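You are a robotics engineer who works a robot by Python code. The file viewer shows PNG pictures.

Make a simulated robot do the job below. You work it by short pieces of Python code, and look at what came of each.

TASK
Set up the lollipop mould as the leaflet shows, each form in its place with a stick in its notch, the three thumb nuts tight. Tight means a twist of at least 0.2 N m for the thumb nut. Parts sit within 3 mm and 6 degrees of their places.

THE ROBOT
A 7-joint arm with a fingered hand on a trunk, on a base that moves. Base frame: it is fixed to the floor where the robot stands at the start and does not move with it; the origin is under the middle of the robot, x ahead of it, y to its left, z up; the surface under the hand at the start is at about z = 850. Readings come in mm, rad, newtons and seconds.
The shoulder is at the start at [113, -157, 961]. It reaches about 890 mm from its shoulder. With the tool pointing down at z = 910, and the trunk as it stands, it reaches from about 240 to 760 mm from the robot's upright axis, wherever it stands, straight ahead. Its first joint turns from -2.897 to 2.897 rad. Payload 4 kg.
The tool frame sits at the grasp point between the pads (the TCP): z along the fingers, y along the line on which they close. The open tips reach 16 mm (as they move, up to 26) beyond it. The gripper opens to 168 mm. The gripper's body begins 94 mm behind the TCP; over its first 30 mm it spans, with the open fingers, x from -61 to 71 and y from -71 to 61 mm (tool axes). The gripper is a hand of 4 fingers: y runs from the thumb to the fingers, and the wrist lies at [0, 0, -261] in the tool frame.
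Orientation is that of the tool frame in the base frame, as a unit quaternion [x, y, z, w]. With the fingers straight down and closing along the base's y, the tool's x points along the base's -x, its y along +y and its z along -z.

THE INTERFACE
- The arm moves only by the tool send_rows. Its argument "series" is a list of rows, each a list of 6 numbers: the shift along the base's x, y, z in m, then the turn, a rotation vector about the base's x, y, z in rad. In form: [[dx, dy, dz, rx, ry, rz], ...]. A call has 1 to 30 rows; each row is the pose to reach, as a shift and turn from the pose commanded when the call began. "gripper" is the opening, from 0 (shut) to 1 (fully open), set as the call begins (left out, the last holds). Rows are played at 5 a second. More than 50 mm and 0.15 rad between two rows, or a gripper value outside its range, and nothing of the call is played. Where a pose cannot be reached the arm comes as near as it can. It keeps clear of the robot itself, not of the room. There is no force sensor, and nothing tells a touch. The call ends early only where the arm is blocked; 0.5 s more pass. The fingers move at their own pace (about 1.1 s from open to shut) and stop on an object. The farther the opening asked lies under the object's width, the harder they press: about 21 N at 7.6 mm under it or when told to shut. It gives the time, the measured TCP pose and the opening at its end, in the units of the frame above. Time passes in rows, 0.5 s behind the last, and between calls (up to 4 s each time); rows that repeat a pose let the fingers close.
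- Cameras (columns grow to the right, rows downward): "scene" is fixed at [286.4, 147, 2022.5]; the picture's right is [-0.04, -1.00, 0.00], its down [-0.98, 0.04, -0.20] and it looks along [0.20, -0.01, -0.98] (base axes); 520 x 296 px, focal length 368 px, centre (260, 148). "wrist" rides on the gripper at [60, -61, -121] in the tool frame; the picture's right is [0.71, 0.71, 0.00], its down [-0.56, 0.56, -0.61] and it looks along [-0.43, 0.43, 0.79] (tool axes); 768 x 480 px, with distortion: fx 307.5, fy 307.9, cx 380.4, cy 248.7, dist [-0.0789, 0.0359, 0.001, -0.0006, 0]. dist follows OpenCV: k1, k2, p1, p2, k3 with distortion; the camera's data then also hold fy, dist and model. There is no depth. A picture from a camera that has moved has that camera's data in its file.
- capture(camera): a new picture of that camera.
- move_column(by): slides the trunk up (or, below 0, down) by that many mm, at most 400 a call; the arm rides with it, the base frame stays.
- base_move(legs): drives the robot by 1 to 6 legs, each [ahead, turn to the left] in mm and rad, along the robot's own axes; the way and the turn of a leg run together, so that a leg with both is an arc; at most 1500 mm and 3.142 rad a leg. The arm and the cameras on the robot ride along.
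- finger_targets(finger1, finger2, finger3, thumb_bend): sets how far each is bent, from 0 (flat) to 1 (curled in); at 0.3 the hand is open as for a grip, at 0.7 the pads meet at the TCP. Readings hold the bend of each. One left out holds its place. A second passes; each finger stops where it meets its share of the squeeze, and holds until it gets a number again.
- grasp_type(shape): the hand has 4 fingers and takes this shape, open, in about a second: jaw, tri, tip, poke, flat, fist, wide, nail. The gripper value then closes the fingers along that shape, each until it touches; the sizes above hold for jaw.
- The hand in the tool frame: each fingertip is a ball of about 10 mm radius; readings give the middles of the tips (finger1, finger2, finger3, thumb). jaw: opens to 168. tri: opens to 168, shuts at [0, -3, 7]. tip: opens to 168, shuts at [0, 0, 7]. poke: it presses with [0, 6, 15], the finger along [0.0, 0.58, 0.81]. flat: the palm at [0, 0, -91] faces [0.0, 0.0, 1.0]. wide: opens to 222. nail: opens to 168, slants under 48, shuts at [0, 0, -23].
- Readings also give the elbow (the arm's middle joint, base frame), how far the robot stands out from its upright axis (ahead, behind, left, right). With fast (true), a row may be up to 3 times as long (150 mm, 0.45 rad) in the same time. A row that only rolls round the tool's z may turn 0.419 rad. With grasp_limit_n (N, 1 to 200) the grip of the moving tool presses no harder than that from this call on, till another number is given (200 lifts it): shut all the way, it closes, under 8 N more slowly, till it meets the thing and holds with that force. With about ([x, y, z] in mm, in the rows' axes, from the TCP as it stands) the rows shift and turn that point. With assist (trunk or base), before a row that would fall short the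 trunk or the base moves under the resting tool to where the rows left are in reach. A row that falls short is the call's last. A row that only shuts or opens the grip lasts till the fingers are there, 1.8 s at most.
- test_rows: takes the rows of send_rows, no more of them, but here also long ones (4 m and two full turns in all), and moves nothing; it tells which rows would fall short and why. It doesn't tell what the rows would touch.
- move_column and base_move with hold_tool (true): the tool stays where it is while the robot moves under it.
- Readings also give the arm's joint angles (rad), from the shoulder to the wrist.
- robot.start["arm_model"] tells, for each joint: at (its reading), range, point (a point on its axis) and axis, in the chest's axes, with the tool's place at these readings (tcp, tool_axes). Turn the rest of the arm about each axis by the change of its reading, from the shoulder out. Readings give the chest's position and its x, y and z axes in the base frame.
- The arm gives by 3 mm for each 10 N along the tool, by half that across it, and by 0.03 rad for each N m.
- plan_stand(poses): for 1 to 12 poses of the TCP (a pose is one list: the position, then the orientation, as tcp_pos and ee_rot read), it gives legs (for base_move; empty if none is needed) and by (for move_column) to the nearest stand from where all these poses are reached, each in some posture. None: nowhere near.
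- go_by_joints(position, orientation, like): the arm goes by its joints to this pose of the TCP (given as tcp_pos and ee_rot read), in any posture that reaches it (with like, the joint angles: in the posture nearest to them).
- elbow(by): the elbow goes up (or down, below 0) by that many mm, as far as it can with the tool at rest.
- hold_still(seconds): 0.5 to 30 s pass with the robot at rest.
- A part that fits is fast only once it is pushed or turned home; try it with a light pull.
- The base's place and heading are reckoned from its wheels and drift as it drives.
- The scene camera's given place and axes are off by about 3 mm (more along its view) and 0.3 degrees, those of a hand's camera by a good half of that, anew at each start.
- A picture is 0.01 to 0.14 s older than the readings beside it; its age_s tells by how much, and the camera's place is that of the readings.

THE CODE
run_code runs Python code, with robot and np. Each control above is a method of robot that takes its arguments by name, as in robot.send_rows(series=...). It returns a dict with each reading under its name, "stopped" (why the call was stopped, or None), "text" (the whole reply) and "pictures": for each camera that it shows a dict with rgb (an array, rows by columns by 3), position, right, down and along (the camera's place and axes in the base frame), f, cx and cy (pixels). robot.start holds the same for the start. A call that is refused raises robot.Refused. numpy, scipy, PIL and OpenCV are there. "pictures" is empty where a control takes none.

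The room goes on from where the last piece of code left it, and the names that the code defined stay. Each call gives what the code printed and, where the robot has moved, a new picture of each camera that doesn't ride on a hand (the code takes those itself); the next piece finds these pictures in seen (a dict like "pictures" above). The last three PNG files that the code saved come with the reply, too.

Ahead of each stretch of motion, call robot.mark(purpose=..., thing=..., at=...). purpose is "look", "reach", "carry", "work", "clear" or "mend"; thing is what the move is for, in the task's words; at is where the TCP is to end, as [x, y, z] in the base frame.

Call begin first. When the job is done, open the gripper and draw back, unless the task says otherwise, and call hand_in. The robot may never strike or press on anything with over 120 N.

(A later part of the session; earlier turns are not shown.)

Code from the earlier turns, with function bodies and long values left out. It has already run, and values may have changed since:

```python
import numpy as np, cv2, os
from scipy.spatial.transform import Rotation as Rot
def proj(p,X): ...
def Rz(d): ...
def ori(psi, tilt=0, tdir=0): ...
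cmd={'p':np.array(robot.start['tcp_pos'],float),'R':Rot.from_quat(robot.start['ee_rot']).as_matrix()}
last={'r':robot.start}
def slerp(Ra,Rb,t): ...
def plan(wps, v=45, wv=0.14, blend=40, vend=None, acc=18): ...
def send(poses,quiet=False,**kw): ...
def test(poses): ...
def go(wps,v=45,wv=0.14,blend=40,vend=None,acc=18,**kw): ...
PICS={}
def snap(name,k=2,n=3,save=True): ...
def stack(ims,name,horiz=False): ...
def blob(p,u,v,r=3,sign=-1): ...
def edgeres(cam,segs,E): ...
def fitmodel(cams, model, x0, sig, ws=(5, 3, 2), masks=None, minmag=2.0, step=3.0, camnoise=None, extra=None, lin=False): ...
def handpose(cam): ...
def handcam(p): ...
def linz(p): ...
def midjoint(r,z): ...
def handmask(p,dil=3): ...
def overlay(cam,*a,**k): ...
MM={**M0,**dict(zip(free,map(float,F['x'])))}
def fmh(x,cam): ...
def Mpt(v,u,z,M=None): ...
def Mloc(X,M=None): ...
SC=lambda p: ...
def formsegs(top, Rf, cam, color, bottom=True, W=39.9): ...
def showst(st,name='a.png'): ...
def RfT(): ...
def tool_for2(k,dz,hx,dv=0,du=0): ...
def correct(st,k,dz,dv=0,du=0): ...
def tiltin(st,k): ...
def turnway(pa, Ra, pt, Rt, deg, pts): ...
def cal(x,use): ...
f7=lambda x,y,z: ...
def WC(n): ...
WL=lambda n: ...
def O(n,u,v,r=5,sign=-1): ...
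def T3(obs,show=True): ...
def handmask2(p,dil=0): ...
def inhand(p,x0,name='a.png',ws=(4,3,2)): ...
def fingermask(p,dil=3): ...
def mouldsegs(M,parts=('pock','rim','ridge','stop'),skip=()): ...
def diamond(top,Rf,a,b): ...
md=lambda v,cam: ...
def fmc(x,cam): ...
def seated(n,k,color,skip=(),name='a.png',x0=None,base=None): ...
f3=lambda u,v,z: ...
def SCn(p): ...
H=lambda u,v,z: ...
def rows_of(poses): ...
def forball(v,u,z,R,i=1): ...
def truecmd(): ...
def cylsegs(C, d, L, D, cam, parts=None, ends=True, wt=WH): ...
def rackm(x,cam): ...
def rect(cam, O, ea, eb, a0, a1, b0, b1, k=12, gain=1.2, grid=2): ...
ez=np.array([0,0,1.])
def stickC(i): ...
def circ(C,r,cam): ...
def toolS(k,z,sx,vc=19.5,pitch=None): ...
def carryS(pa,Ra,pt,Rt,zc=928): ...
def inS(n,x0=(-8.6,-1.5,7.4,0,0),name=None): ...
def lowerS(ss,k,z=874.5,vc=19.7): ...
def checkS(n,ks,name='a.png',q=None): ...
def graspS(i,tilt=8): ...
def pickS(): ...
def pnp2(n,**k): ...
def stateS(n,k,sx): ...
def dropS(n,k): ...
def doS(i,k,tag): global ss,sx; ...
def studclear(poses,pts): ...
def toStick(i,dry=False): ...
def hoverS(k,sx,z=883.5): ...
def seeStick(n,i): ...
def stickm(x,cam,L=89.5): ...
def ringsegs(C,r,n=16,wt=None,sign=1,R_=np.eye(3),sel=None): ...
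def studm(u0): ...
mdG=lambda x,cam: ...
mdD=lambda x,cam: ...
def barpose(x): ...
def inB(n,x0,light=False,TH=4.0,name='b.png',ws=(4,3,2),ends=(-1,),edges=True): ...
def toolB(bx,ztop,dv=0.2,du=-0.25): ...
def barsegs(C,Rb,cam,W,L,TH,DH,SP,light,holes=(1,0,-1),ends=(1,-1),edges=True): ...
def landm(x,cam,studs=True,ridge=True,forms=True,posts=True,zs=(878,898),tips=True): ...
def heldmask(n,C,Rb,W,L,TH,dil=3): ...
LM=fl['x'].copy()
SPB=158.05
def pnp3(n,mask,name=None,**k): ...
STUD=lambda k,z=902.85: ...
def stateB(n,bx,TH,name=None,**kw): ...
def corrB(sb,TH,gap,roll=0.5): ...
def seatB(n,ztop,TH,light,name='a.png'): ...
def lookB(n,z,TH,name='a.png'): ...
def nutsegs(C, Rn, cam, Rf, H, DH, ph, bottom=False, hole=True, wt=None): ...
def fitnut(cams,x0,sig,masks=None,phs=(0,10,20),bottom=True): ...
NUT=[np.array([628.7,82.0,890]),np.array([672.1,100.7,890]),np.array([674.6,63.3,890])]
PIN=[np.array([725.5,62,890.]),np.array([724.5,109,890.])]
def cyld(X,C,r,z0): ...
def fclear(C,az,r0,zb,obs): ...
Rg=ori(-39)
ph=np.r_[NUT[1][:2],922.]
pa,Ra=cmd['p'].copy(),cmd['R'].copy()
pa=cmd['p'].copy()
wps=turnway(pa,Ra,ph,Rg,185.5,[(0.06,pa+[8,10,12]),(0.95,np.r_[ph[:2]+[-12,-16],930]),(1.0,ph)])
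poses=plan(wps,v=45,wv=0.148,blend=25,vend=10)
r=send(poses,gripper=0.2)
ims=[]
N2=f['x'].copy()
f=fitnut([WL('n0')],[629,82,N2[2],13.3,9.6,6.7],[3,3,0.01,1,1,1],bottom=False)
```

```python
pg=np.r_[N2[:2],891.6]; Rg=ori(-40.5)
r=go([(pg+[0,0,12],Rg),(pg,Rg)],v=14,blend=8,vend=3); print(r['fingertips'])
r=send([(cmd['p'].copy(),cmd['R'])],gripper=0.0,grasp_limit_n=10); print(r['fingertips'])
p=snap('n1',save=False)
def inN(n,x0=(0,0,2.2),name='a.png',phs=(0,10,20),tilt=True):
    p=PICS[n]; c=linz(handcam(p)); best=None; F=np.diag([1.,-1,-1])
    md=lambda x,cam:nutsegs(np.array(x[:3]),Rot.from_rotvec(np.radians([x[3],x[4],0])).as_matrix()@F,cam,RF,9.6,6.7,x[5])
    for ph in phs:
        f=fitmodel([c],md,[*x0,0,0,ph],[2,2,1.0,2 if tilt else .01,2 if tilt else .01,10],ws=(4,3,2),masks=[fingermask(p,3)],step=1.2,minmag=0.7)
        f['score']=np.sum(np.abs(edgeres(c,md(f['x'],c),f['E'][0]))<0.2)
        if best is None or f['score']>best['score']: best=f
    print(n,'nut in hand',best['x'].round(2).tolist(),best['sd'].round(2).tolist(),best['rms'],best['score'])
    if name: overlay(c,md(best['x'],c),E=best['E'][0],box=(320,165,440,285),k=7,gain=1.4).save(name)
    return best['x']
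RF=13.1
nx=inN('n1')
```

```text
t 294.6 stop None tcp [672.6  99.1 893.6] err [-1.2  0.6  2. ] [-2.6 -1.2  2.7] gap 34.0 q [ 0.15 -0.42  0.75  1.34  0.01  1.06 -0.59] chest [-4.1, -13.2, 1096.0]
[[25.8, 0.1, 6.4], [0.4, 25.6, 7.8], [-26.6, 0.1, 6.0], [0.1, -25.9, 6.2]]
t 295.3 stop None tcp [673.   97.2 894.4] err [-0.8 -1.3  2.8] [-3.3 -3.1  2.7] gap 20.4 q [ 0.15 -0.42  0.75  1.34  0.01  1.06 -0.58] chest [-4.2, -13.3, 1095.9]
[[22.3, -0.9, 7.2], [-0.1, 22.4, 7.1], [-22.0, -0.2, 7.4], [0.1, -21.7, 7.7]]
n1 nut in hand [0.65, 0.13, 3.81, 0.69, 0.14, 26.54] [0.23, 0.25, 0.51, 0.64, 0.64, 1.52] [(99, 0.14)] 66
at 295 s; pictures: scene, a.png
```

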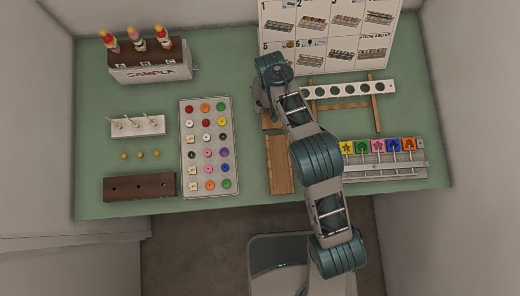

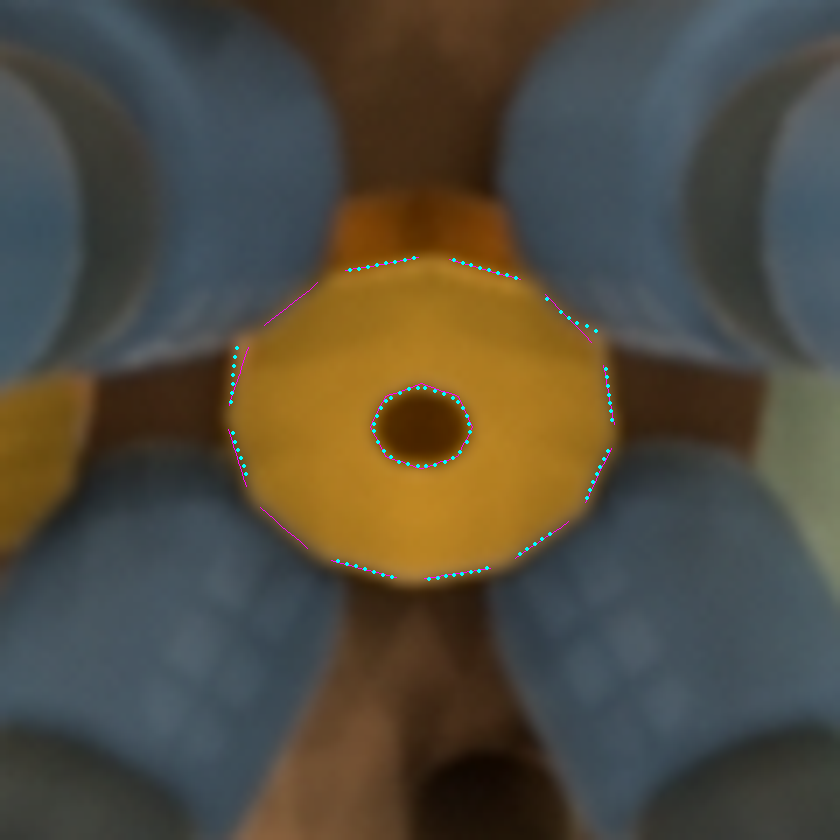

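```python
RF=13.17; NH=15.4
pt=STUD(0,902.85+4.5+NH+4.5); Rt=ori(45.5); pa,Ra=cmd['p'].copy(),cmd['R'].copy()
robot.mark(purpose='carry',thing='thumb nut',at=[float(x) for x in pt-[0,0,10]])
w=[(pa+[0,0,30],Ra),(np.r_[pa[:2]+0.12*(pt-pa)[:2],938],slerp(Ra,Rt,0.08)),(np.r_[pa[:2]+0.97*(pt-pa)[:2],940],Rt),(pt,Rt)]
r=go(w,v=40,blend=16,vend=4,acc=6); print(r['fingertips'])
p=snap('n2'); nx=inN('n2',(0.2,0.4,4.5))
```

```text
t 299.8 stop None tcp [ 446.  -215.2  925.7] err [ 0.1 -0.2 -1.5] [1.8 0.8 2.5] gap 23.6 q [ 1.02 -0.8   0.13  2.17 -0.    0.84 -2.57] chest [-3.6, -12.9, 1094.6]
[[20.2, 0.1, 6.6], [0.0, 20.8, 5.7], [-20.7, -0.7, 6.4], [0.5, -19.1, 6.3]]
n2 nut in hand [-0.48, 1.2, 4.96, 2.84, 0.11, -6.42] [0.37, 0.38, 0.78, 0.97, 0.83, 2.46] [(68, 0.25)] 29
at 300 s; pictures: scene, n2.png, a.png
```

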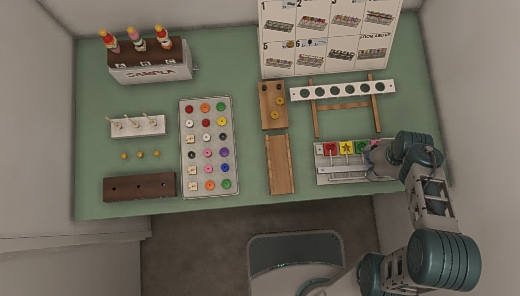

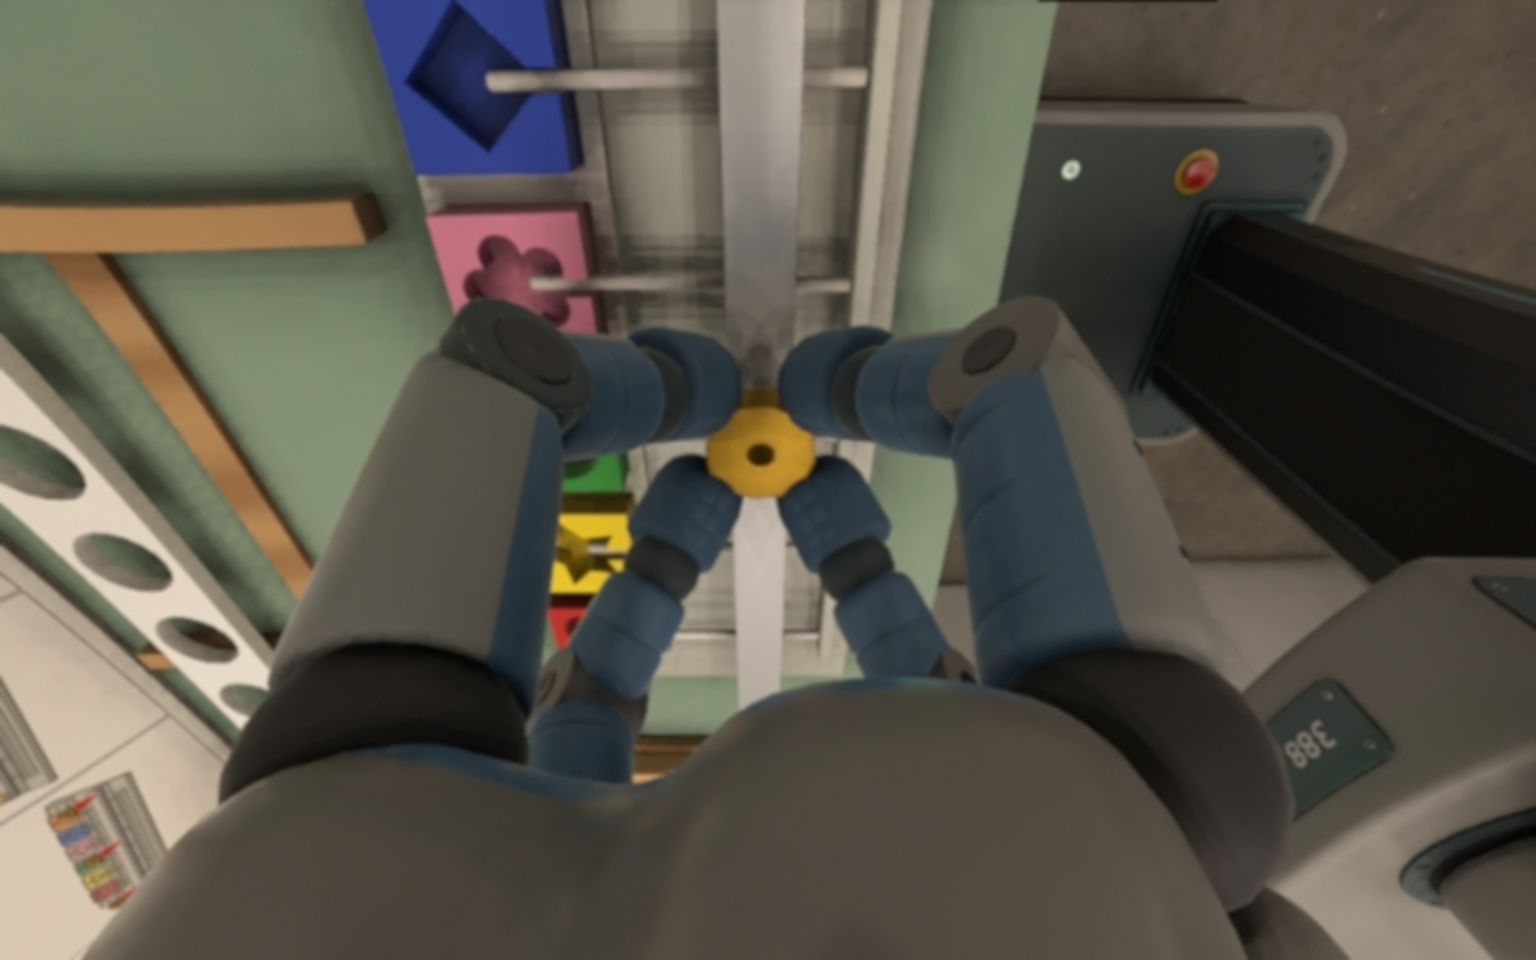

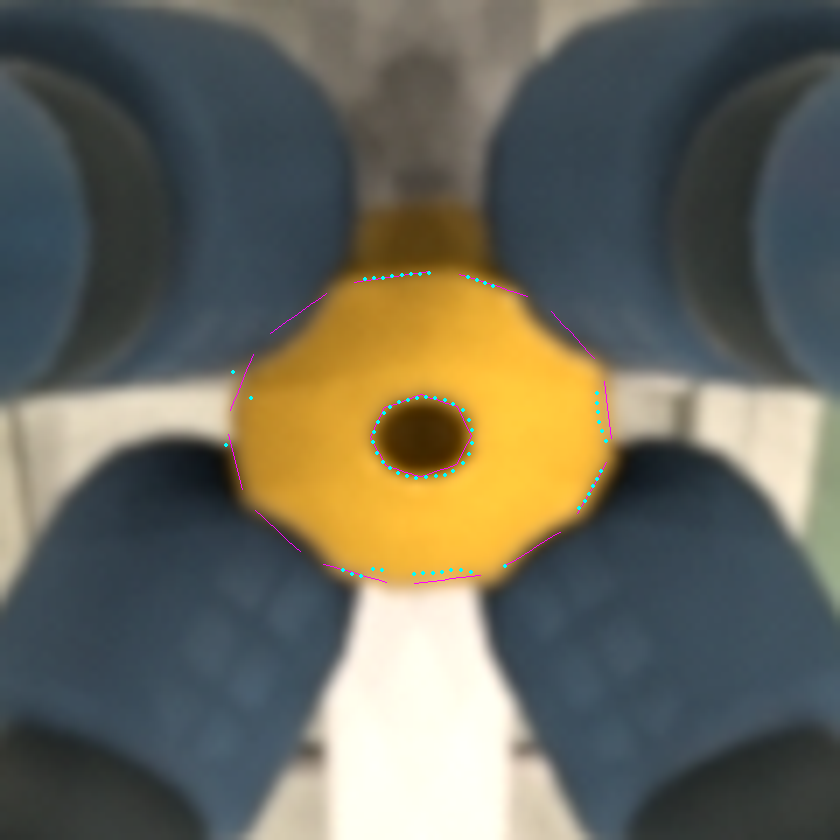

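```python
p=PICS['e5']; m0=handmask(p,2); q=pnp3('e5',m0,ridge=False,zs=(892,900)); c=q['cams'][0]
md=lambda x,cam:barsegs(Mpt(x[0],x[1],x[2]),Rz(MM['yaw'])@Rot.from_rotvec(np.radians(x[3:6])).as_matrix(),cam,17.95,344.3,8,7.2,SPB,True,holes=())
f=fitmodel([c],md,[0.2,-0.1,889.2,0,0,0],[0.5,0.5,2,0.3,0.3,0.2],ws=(3,2,2),masks=[m0],step=2,minmag=1); BAR=f['x'].copy(); print(BAR.round(2),f['sd'].round(2),f['rms'])
def landN(cam,k_hidden=(),posts=True,forms=True):
    S=landm(LM,cam,studs=False,ridge=False,posts=posts,forms=forms)+mouldsegs(MM,('stop',))
    C=Mpt(*BAR[:3]); Rb=Rz(MM['yaw'])@Rot.from_rotvec(np.radians(BAR[3:6])).as_matrix(); a,b,n=Rb.T
    ys=np.linspace(-170,170,11)
    for s in(1,-1):
        for y0,y1 in zip(ys[:-1],ys[1:]): S.append((C+s*a*8.97+b*y0,C+s*a*8.97+b*y1))
        S.append((C+s*b*172.15-7*a,C+s*b*172.15+7*a))
    return S
def yellowmask(p,dil=3):
    c=handcam(p); m=np.zeros((480,768),np.uint8); a=np.linspace(0,2*np.pi,24)
    P=[[15*np.cos(t),15*np.sin(t),z] for t in a for z in(2,16)]; cv2.fillConvexPoly(m,cv2.convexHull(proj(c,P).round().astype(np.int32)),1)
    return cv2.dilate(m,np.ones((2*dil+1,2*dil+1),np.uint8))>0
def pnpN(n,name=None,extra=None,sg=(1.2,4.0)):
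    c=WL(n); S=landN(c); mask=handmask(PICS[n],2)|yellowmask(PICS[n])
    if extra is not None: mask=mask|extra
    q=fitmodel([c],lambda x,cam:S,[0],[1],ws=(3,2.5,2),masks=[mask],minmag=1.0,step=4,camnoise=sg)
    if name: overlay(q['cams'][0],S,E=q['E'][0],box=(0,0,768,400),k=2,gain=1.1).save(name)
    tp,tR=handpose(q['cams'][0]); q['tp'],q['tR']=tp,tR
    print(n,q['rms'],'hand-cmd',(tp-PICS[n]['cmd'][0]).round(2),(1000*Rot.from_matrix(tR@PICS[n]['cmd'][1].T).as_rotvec()).round(1),'hand in mould',Mloc(tp).round(2).tolist())
    return q
def inN(n,x0=(0,0,4.5),name='b.png',phs=(0,10,20),sz=0.6,sxy=0.6,st=1.0):
    p=PICS[n]; c=linz(handcam(p)); best=None; F=np.diag([1.,-1,-1])
    md=lambda x,cam:nutsegs(np.array(x[:3]),Rot.from_rotvec(np.radians([x[3],x[4],0])).as_matrix()@F,cam,RF,9.6,6.7,x[5],wt=[0.45,0.35,-0.8])
    for ph in phs:
        f=fitmodel([c],md,[*x0,0,0,ph],[sxy,sxy,sz,st,st,10],ws=(4,3,2),masks=[fingermask(p,3)],step=1.2,minmag=0.7)
        f['score']=np.sum(np.abs(edgeres(c,md(f['x'],c),f['E'][0]))<0.2)
        if best is None or f['score']>best['score']: best=f
    print(n,'nut in hand',best['x'].round(2).tolist(),best['sd'].round(2).tolist(),best['rms'],best['score'])
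    if name: overlay(c,md(best['x'],c),E=best['E'][0],box=(320,165,440,285),k=6,gain=1.3).save(name)
    return best['x']
nx=inN('n1',(0.15,0.35,4.6),name=None); nx=inN('n2',(-0.25,0.85,4.3)); q=pnpN('n2','a.png')
print('hub rel. stud tip',(Rz(-MM['yaw'])@(q['tp']+q['tR']@(nx[:3]+[0,0,NH])-STUD(0))).round(2)); print(last['r']['elbow'])
```

```text
[-3.000e-02  1.300e-01  8.896e+02 -7.000e-02 -3.000e-01  3.000e-02] [0.04 0.35 0.05 0.09 0.14 0.06] [(370, 0.08)]
n1 nut in hand [0.34, 0.48, 4.58, 0.18, -0.23, -0.48] [0.17, 0.18, 0.37, 0.51, 0.53, 1.43] [(103, 0.16)] 64
n2 nut in hand [-0.59, 1.09, 4.82, 1.43, 0.3, -8.71] [0.2, 0.22, 0.43, 0.64, 0.63, 2.01] [(70, 0.2)] 35
n2 [(276, 0.29)] hand-cmd [ 0.27 -0.09 -0.24] [-0.3  1.7  2. ] hand in mould [0.47, -0.23, 927.01]
hub rel. stud tip [-0.12  1.08  3.94]
[211.5, -165.7, 1352.8]
at 300 s; pictures: b.png, a.png
```

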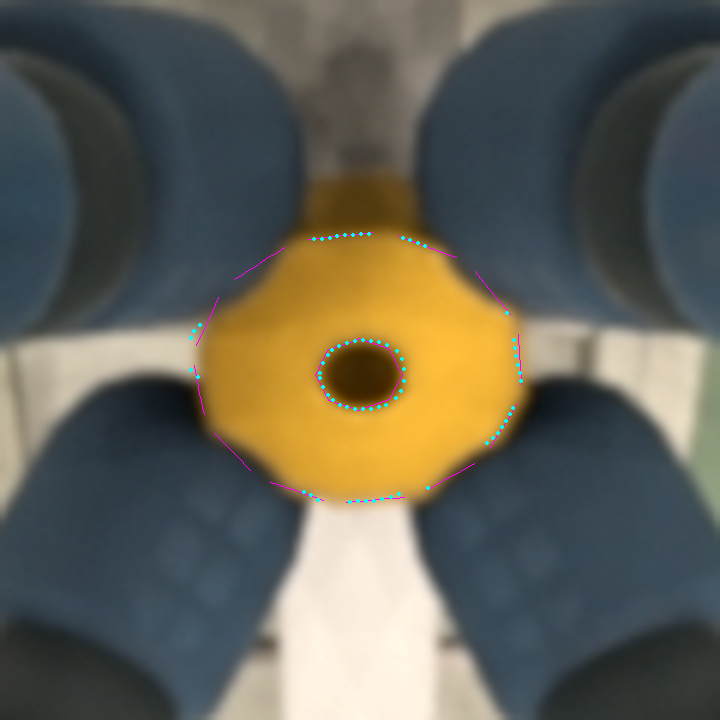

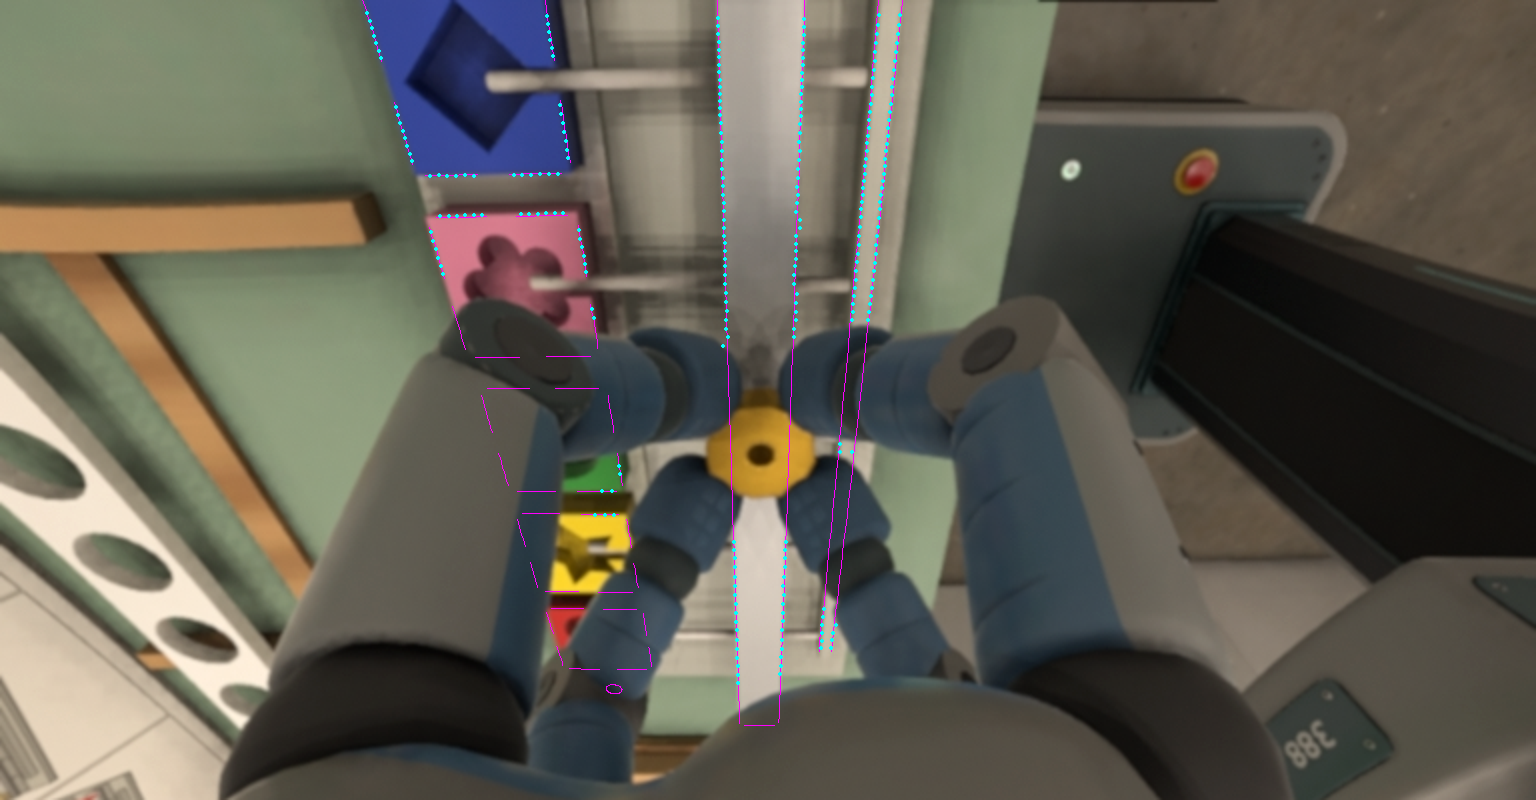

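```python
p0=cmd['p']+[-0.1,-1.0,0]; Rn=cmd['R'].copy()
r=send([(p0+[0,0,-d],Rn) for d in (1.5,3.2,4.8,6.4)]); print(r['fingertips'])
p=snap('n3',save=False); nx=inN('n3',(-0.45,1.0,4.7)); q=pnpN('n3')
print('hub rel. stud tip',(Rz(-MM['yaw'])@(q['tp']+q['tR']@(nx[:3]+[0,0,NH])-STUD(0))).round(2))
```

```text
t 301.1 stop None tcp [ 445.9 -215.7  919.9] err [ 0.1  0.3 -1. ] [1.1 2.6 2.5] gap 23.9 q [ 1.02 -0.79  0.14  2.17 -0.    0.83 -2.58] chest [-3.5, -12.9, 1094.6]
[[20.2, 0.1, 6.6], [0.0, 20.8, 5.7], [-20.7, -0.7, 6.4], [0.5, -19.1, 6.3]]
n3 nut in hand [-0.65, 1.4, 5.15, 0.83, -0.49, 15.75] [0.21, 0.22, 0.45, 0.68, 0.61, 1.68] [(73, 0.2)] 35
n3 [(285, 0.26)] hand-cmd [ 0.44 -0.46  0.24] [0.1 3.7 1.6] hand in mould [0.52, -1.6, 921.09]
hub rel. stud tip [-0.28 -0.01 -2.31]
at 301 s; pictures: scene, b.png
```

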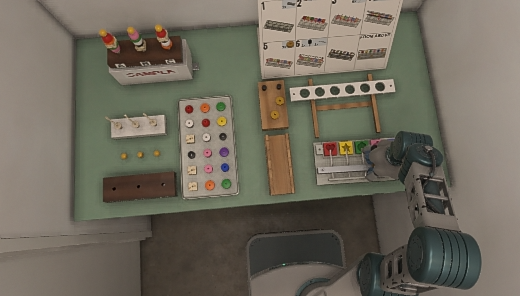

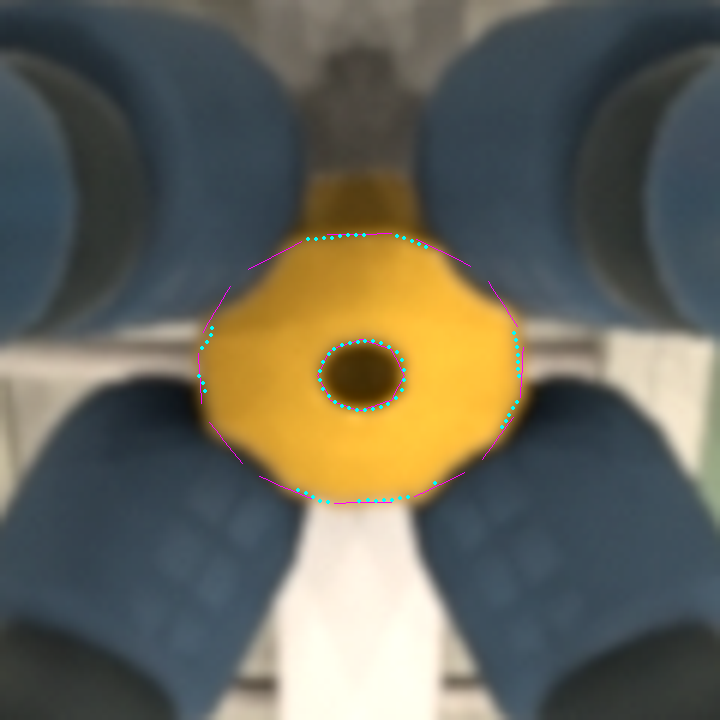

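```python
p0=cmd['p'].copy()
r=send([(p0+[0,0,-d],Rn) for d in (1.5,3.0)]); print(r['fingertips'])
p=snap('n4',save=False); nx=inN('n4',(-0.45,1.0,4.7)); q=pnpN('n4')
print('hub rel. stud tip',(Rz(-MM['yaw'])@(q['tp']+q['tR']@(nx[:3]+[0,0,NH])-STUD(0))).round(2))
print([np.round(blob(PICS[n],380,227.5,5),2) for n in ('n2','n3','n4')])
```

```text
t 302.0 stop None tcp [ 445.6 -216.2  917.7] err [-0.2 -0.2 -0.1] [1.8 0.8 2.5] gap 23.9 q [ 1.02 -0.79  0.15  2.18 -0.    0.82 -2.58] chest [-3.6, -12.8, 1094.6]
[[20.2, 0.1, 6.6], [0.0, 20.8, 5.7], [-20.7, -0.7, 6.4], [0.5, -19.1, 6.3]]
n4 nut in hand [-0.71, 1.34, 5.06, 0.8, -0.37, 16.84] [0.21, 0.22, 0.45, 0.67, 0.61, 1.72] [(72, 0.18)] 40
n4 [(281, 0.23)] hand-cmd [ 0.55 -0.11  0.33] [0.9 2.6 2.2] hand in mould [0.64, -1.25, 918.18]
hub rel. stud tip [-0.06  0.35 -5.12]
[array([379.77, 227.12]), array([379.76, 227.19]), array([379.63, 227.35])]
at 302 s; pictures: scene, b.png
```

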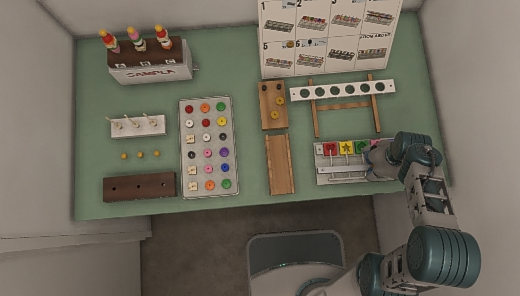

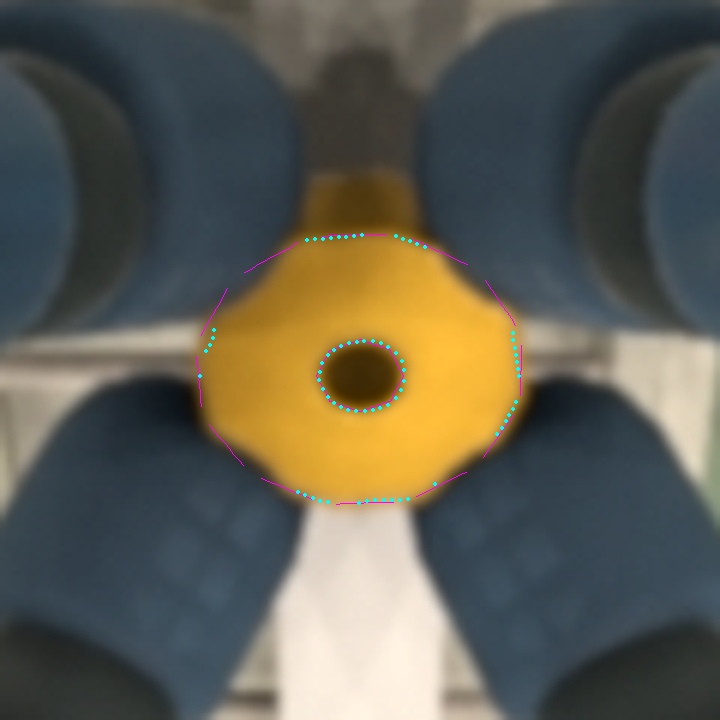

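```python
p0=cmd['p'].copy()
r=send([(p0+[0,0,-d],Rn) for d in (1.7,3.5)]); print(r['fingertips'])
p=snap('n5',save=False); nx=inN('n5',(-0.45,1.0,4.7)); q=pnpN('n5')
print('hub rel. stud tip',(Rz(-MM['yaw'])@(q['tp']+q['tR']@(nx[:3]+[0,0,NH])-STUD(0))).round(2))
print([np.round(blob(PICS[n],380,227.5,5),2) for n in ('n4','n5')])
```

```text
t 302.9 stop None tcp [ 446.9 -216.2  913.7] err [ 1.1 -0.2 -0.6] [1.1 2.6 0.7] gap 24.0 q [ 1.02 -0.79  0.16  2.18 -0.    0.8  -2.57] chest [-3.5, -12.9, 1094.6]
[[20.2, 0.1, 6.6], [0.0, 20.8, 5.7], [-20.7, -0.7, 6.4], [0.5, -19.1, 6.3]]
n5 nut in hand [-0.81, 1.36, 5.21, 1.15, -0.22, -11.38] [0.2, 0.21, 0.43, 0.63, 0.59, 1.78] [(74, 0.17)] 40
n5 [(284, 0.21)] hand-cmd [ 0.58 -0.01 -0.15] [-0.   3.7  1.7] hand in mould [0.67, -1.14, 914.2]
hub rel. stud tip [ 0.    0.52 -9.26]
[array([379.63, 227.35]), array([379.59, 227.24])]
at 303 s; pictures: scene, b.png
```

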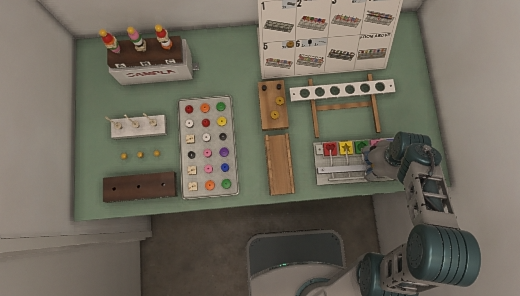

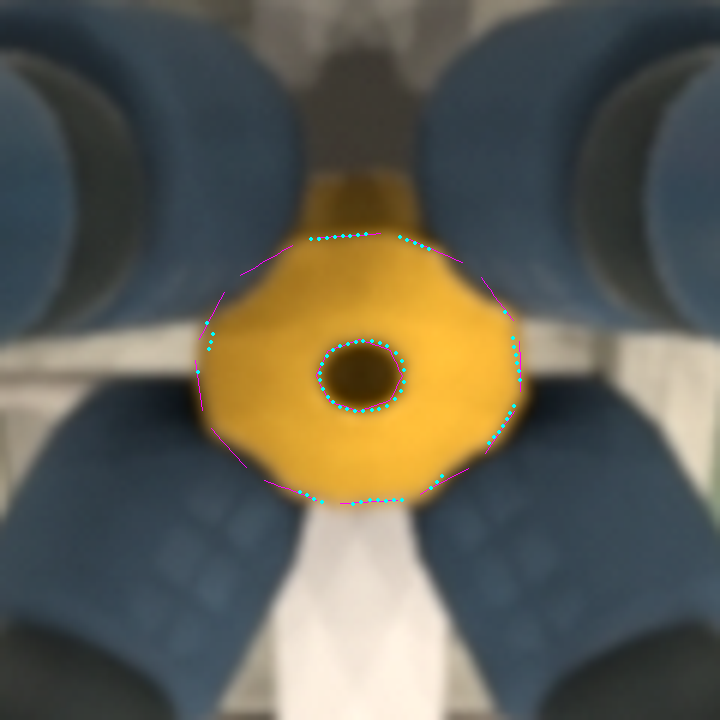

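```python
p0=cmd['p']+[-0.2,-0.2,0]
r=send([(p0+[0,0,-d],Rn) for d in (1.5,3.0)]); print(r['fingertips'])
p=snap('n6',save=False); nx=inN('n6',(-0.45,1.0,4.7)); q=pnpN('n6')
print('hub rel. stud tip',(Rz(-MM['yaw'])@(q['tp']+q['tR']@(nx[:3]+[0,0,NH])-STUD(0))).round(2))
print([np.round(blob(PICS[n],380,227.5,5),2) for n in ('n5','n6')])
```

```text
t 303.8 stop None tcp [ 446.4 -215.2  912.4] err [0.8 1.  1. ] [ 2.6 -1.1  2.5] gap 23.5 q [ 1.02 -0.79  0.16  2.18 -0.    0.79 -2.58] chest [-3.6, -12.6, 1094.6]
[[20.2, 0.1, 6.6], [0.0, 20.8, 5.7], [-20.7, -0.7, 6.4], [0.5, -19.1, 6.3]]
n6 nut in hand [-1.07, 1.69, 5.19, 1.37, -0.04, 21.31] [0.2, 0.22, 0.43, 0.64, 0.64, 2.01] [(72, 0.2)] 36
n6 [(281, 0.21)] hand-cmd [0.84 0.46 0.58] [1.8 2.  3.8] hand in mould [0.73, -0.88, 911.93]
hub rel. stud tip [  0.04   1.24 -11.5 ]
[array([379.59, 227.24]), array([379.59, 228.53])]
at 304 s; pictures: scene, b.png
```

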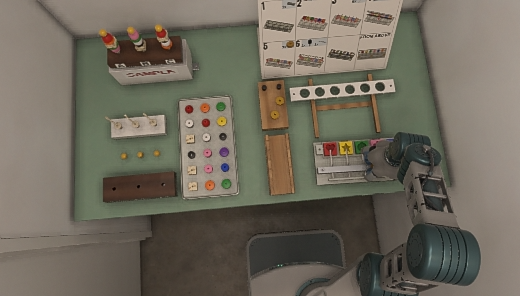

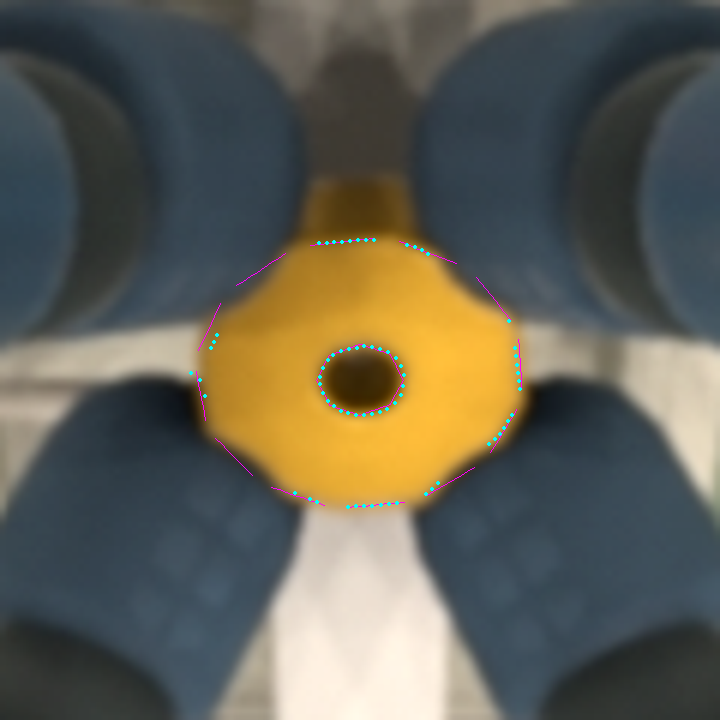

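```python
def turn(deg,dz=0.0,about=None,step=0.3,end=None,**kw):
    # roll about the vertical through cmd p + about; smooth start and end
    a=np.radians(abs(deg)); s=[]; x=0; v=0.08
    while x<a-1e-9:
        v=min(step,v+0.09,max(0.05,np.sqrt(2*(end or 0.07)*(a-x)))); x=min(a,x+v); s.append(x)
    s=np.array(s)*np.sign(deg); ab=np.zeros(3) if about is None else np.array(about,float)
    poses=[(cmd['p']+ab-Rz(np.degrees(t))@ab+[0,0,dz*abs(t)/a],Rz(np.degrees(t))@cmd['R']) for t in s]
    return poses
ab=cmd['R']@np.array([-0.5,0.9,0]); 
poses=turn(-300,0,ab,step=0.28); print(len(poses),robot.test_rows(series=rows_of(poses))['text'].split('\n')[0])
robot.mark(purpose='work',thing='thumb nut',at=[float(x) for x in cmd['p']])
try: r=send(poses)
except robot.Refused as e:
    print('refused',e); r=send(poses,fast=True)
print(r['fingertips'],r['elbow'])
p=snap('n7'); nx=inN('n7',(-0.45,1.0,4.7)); q=pnpN('n7')
print([np.round(blob(PICS[n],380,227.5,5),2) for n in ('n6','n7')])
```

```text
20 every row is in reach
t 308.3 stop None tcp [ 447.1 -215.1  911.3] err [ 0.8  0.4 -0.1] [ 4.   2.  -2.3] gap 22.7 q [ 0.3   0.32  0.08  2.3  -0.    0.76  2.27] chest [-4.1, -12.2, 1095.9]
[[20.2, 0.1, 6.6], [0.0, 20.8, 5.7], [-20.7, -0.7, 6.4], [0.5, -19.1, 6.3]] [266.3, -89.4, 1352.6]
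n7 nut in hand [-0.72, 1.21, 4.68, -0.09, 0.4, -0.47] [0.24, 0.24, 0.48, 0.78, 0.71, 1.35] [(66, 0.59)] 19
n7 [(403, 0.17)] hand-cmd [ 0.21  0.8  -0.55] [ 0.9  3.9 -0.9] hand in mould [0.82, 0.21, 910.8]
[array([379.59, 228.53]), array([379.46, 228.74])]
at 308 s; pictures: scene, n7.png, b.png
```

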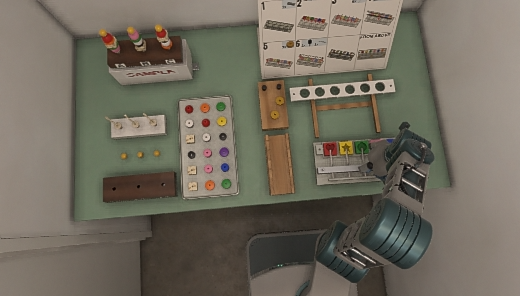

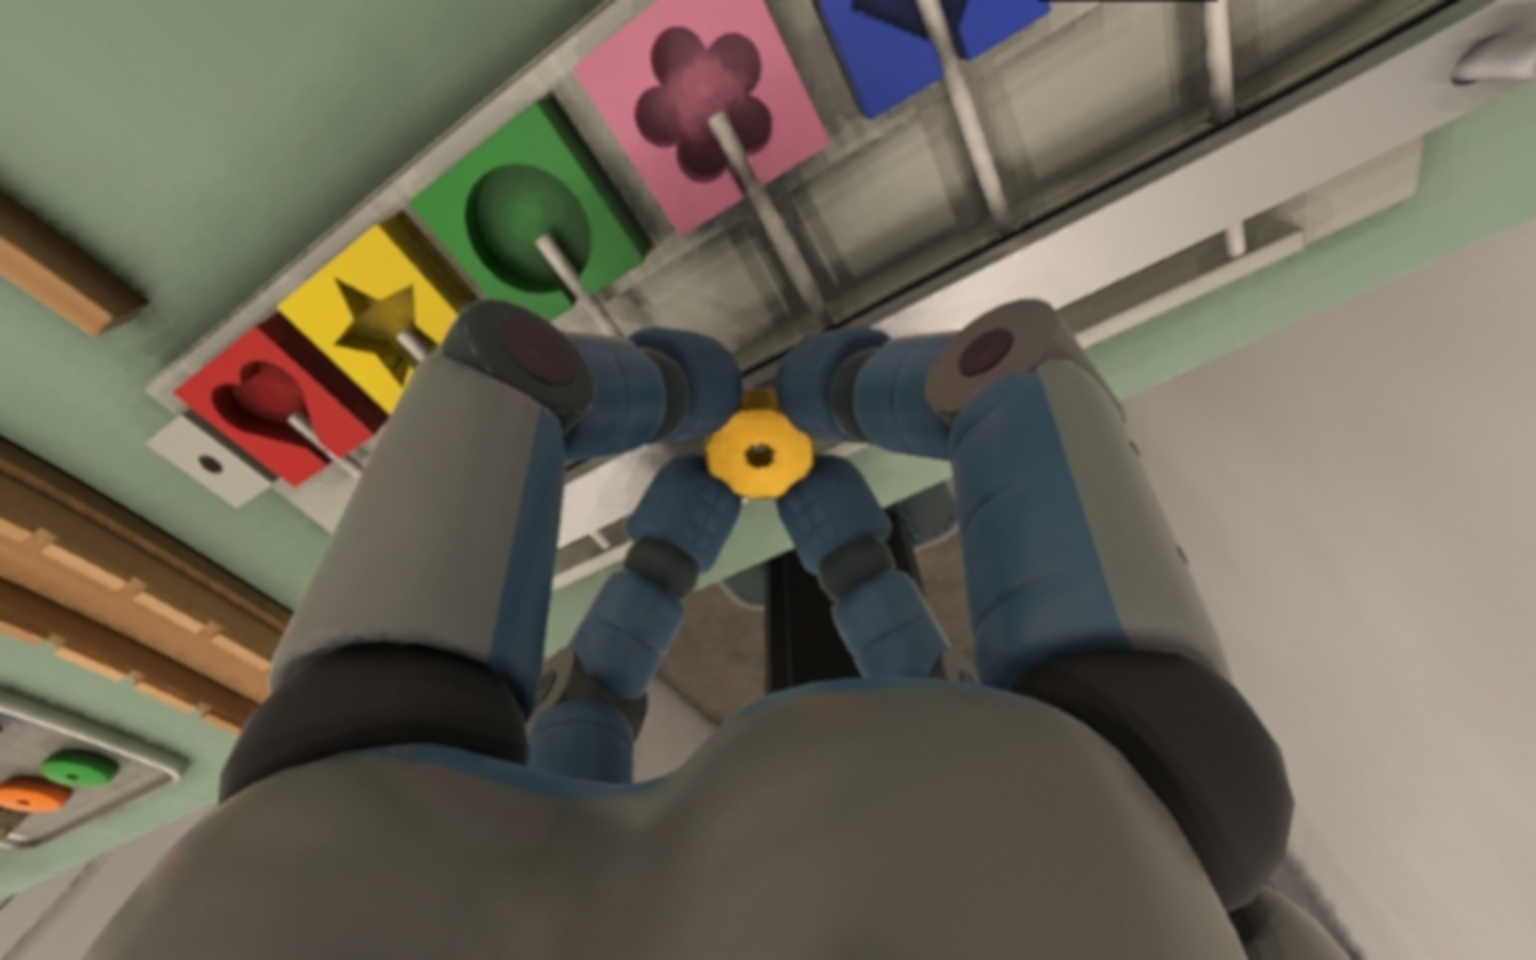

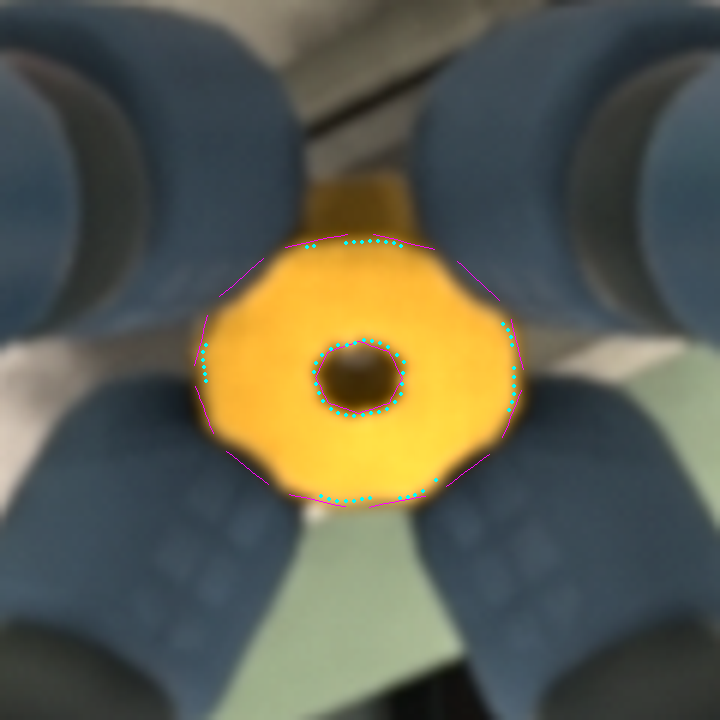

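```python
def back(deg,pn,opening=0.22):
    r=send([(cmd['p'].copy(),cmd['R'])],gripper=opening,quiet=True)
    poses=turn(deg,0,None,step=0.41,end=0.1); n=len(poses); p0=cmd['p'].copy()
    poses=[(p0+(pn-p0)*(i+1)/n,R_) for i,(p_,R_) in enumerate(poses)]
    try: r=send(poses)
    except robot.Refused as e:
        print('refused',e); r=send(poses,fast=True)
    print(r['fingertips']); return r
def stroke(deg,dz,limit,step=0.28):
    r=send([(cmd['p'].copy(),cmd['R'])],gripper=0.0,grasp_limit_n=limit,quiet=True); print(r['finger_gap'],r['fingertips'])
    return r
pc_=STUD(0,909.9)-[0.4,0.3,0]
back(300,pc_)
p=snap('n8',save=False); nx=inN('n8',(0,0,3.3),sxy=1.0,sz=1.5); q=pnpN('n8'); print('nut top',Mloc(q['tp']+q['tR']@nx[:3]).round(2))
```

```text
t 312.7 stop None tcp [ 446.3 -215.6  910.3] err [ 0.8 -0.3  0.4] [3.7 1.5 5.2] gap 38.2 q [ 1.02 -0.78  0.17  2.19 -0.    0.78 -2.58] chest [-4.2, -12.5, 1096.2]
[[26.8, -0.7, 6.0], [0.3, 27.6, 5.9], [-28.2, -0.1, 5.9], [-0.4, -28.1, 6.9]]
n8 nut in hand [-1.32, 1.83, 4.52, 0.43, 0.04, -10.14] [0.2, 0.2, 0.42, 0.48, 0.48, 1.26] [(114, 0.12)] 74
n8 [(306, 0.24)] hand-cmd [ 0.8  -0.34  0.26] [2.3 3.2 3.5] hand in mould [0.59, -0.78, 910.16]
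nut top [2.1000e-01 1.4600e+00 9.0565e+02]
at 313 s; pictures: scene, b.png
```

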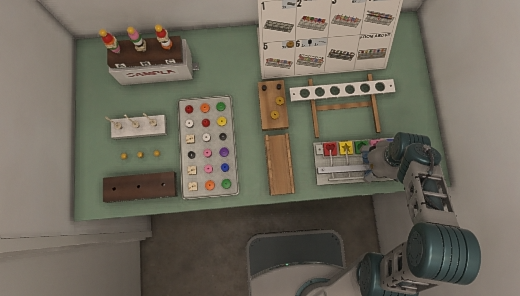

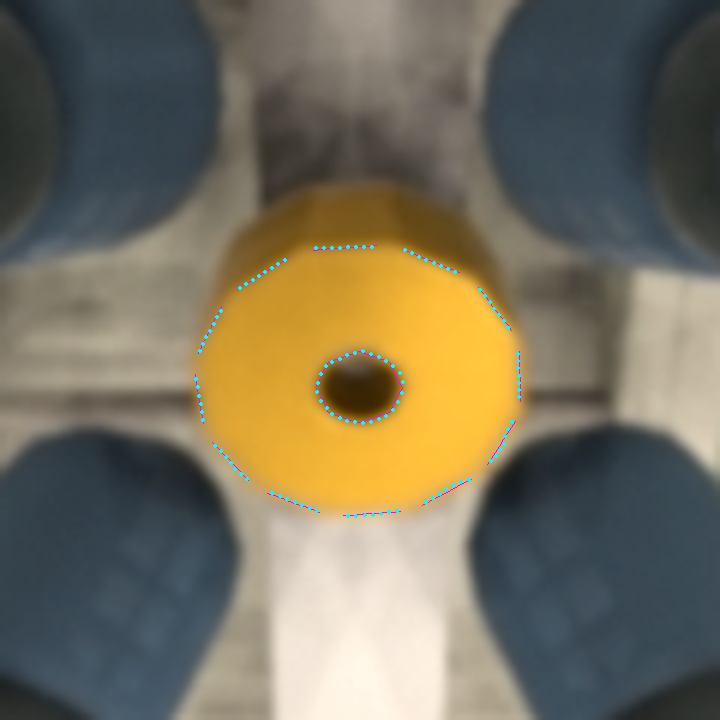

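```python
def nutz(n,k,q,nx):
    # height of the nut's top, taking it to stand on the stud's axis
    cam=q['cams'][0]['position']; X=q['tp']+q['tR']@nx[:3]; d=X-cam; S=STUD(k); t=(S[:2]-cam[:2])@d[:2]/(d[:2]@d[:2]); Y=cam+t*d
    return round(Y[2],2),round(float(np.linalg.norm(Y[:2]-S[:2])),2)
def lookN(n,k,z0=3.3,save=False,name='b.png'):
    p=snap(n,save=save); nx=inN(n,(0,0.3,z0),sxy=1.0,sz=1.0,name=name); q=pnpN(n)
    ph=(np.degrees(np.arctan2(*(q['tR']@[np.cos(np.radians(nx[5])),-np.sin(np.radians(nx[5])),0])[1::-1])))%30
    print('   nut top z, miss',nutz(n,k,q,nx),'phase in room',round(ph,1),'in hand',round(nx[5]%30,1)); return q,nx
RF=13.0
print(nutz('n8',0,q,nx))
stroke(0,0,10)
r=send(turn(-300,-0.8,None,step=0.3)); print(r['fingertips'])
q,nx=lookN('n9',0)
```

```text
(np.float64(907.98), 0.02)
23.1 [[20.8, 0.3, 5.7], [-0.6, 22.2, 6.7], [-21.4, 0.3, 7.0], [0.3, -20.4, 7.3]]
t 318.1 stop None tcp [ 445.6 -215.3  908.9] err [ 0.1  0.  -0.2] [ 2.  -4.   0.5] gap 22.3 q [ 0.29  0.34  0.08  2.31 -0.01  0.75  2.27] chest [-3.8, -12.4, 1095.8]
[[20.3, 0.4, 5.2], [0.0, 19.8, 5.9], [-19.3, 0.4, 5.6], [0.8, -18.8, 6.7]]
n9 nut in hand [-1.63, 1.68, 4.5, 1.25, 1.71, -2.67] [0.27, 0.31, 0.61, 0.58, 0.59, 1.69] [(89, 0.24)] 42
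n9 [(404, 0.15)] hand-cmd [ 1.04  0.58 -0.43] [ 1.5 -3.5  1.5] hand in mould [0.84, 0.15, 908.67]
   nut top z, miss (np.float64(907.0), 0.52) phase in room 12.9 in hand 27.3
at 318 s; pictures: scene, b.png
```

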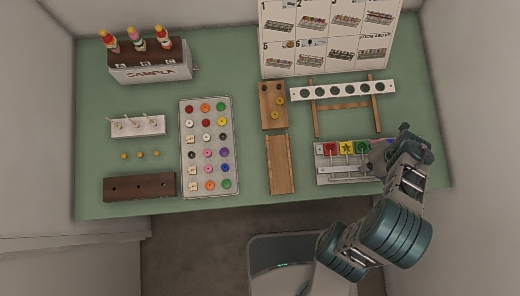

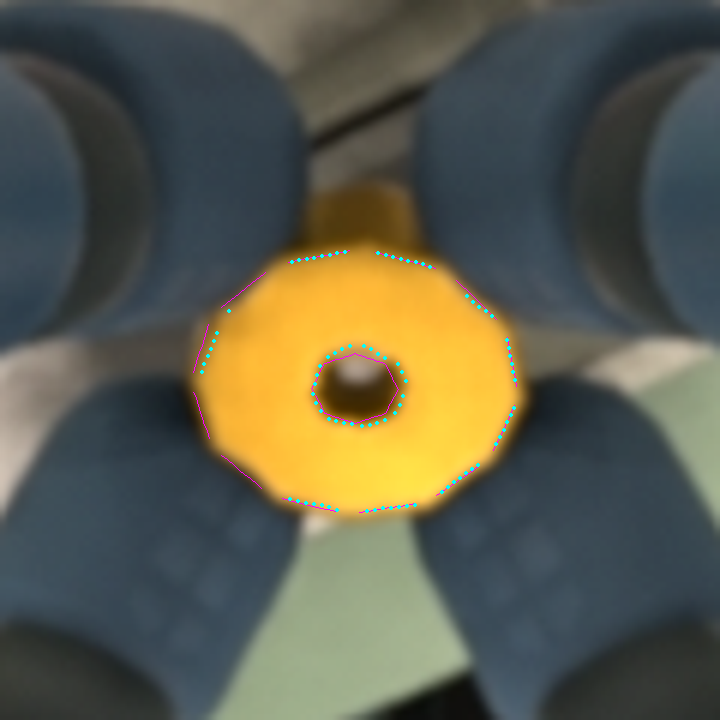

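```python
back(300,STUD(0,909.6)-[0.6,0.1,0]); q,nx=lookN('n10',0,z0=2.7,name='a.png')
stroke(0,0,10)
r=send(turn(-300,-0.8,None,step=0.3)); print(r['fingertips'])
q,nx=lookN('n11',0,z0=2.7)
```

```text
t 322.6 stop None tcp [ 446.3 -215.4  909.9] err [ 1.  -0.3  0.3] [-5.2  2.1  0.7] gap 36.6 q [ 1.01 -0.78  0.17  2.2   0.    0.78 -2.58] chest [-4.0, -12.5, 1096.2]
[[27.9, -0.3, 7.2], [0.0, 27.4, 6.9], [-27.9, 0.1, 7.3], [0.1, -28.0, 7.6]]
n10 nut in hand [-0.73, 0.82, 3.51, 0.54, -0.69, 25.65] [0.19, 0.18, 0.39, 0.48, 0.48, 1.24] [(115, 0.12)] 77
n10 [(308, 0.21)] hand-cmd [ 0.73 -0.27  0.16] [-3.4  2.3 -2.6] hand in mould [0.33, -0.5, 909.76]
   nut top z, miss (np.float64(907.32), 0.05) phase in room 11.0 in hand 25.7
19.5 [[18.3, 0.4, 7.0], [0.5, 20.1, 5.5], [-20.3, 0.4, 7.2], [-0.7, -19.2, 7.1]]
t 328.4 stop None tcp [ 445.7 -213.7  909.8] err [0.4 1.4 1. ] [ 3.2 -2.4 84.9] gap 20.1 q [ 0.3   0.31  0.08  2.31 -0.01  0.75  2.19] chest [-4.2, -12.3, 1095.9]
[[26.9, -0.4, 10.4], [0.5, 20.1, 5.5], [-29.3, 0.0, 10.2], [-0.5, -18.1, 5.4]]
n11 nut in hand [-1.08, 0.84, 4.45, 0.25, 1.07, 30.03] [0.32, 0.32, 0.67, 0.58, 0.62, 1.35] [(92, 0.34)] 34
n11 [(197, 1.12)] hand-cmd [0.36 0.52 0.34] [ 5.8 -5.2 57.1] hand in mould [-0.04, 0.3, 909.14]
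   nut top z, miss (np.float64(907.32), 0.45) phase in room 18.8 in hand 0.0
at 328 s; pictures: scene, a.png, b.png
```

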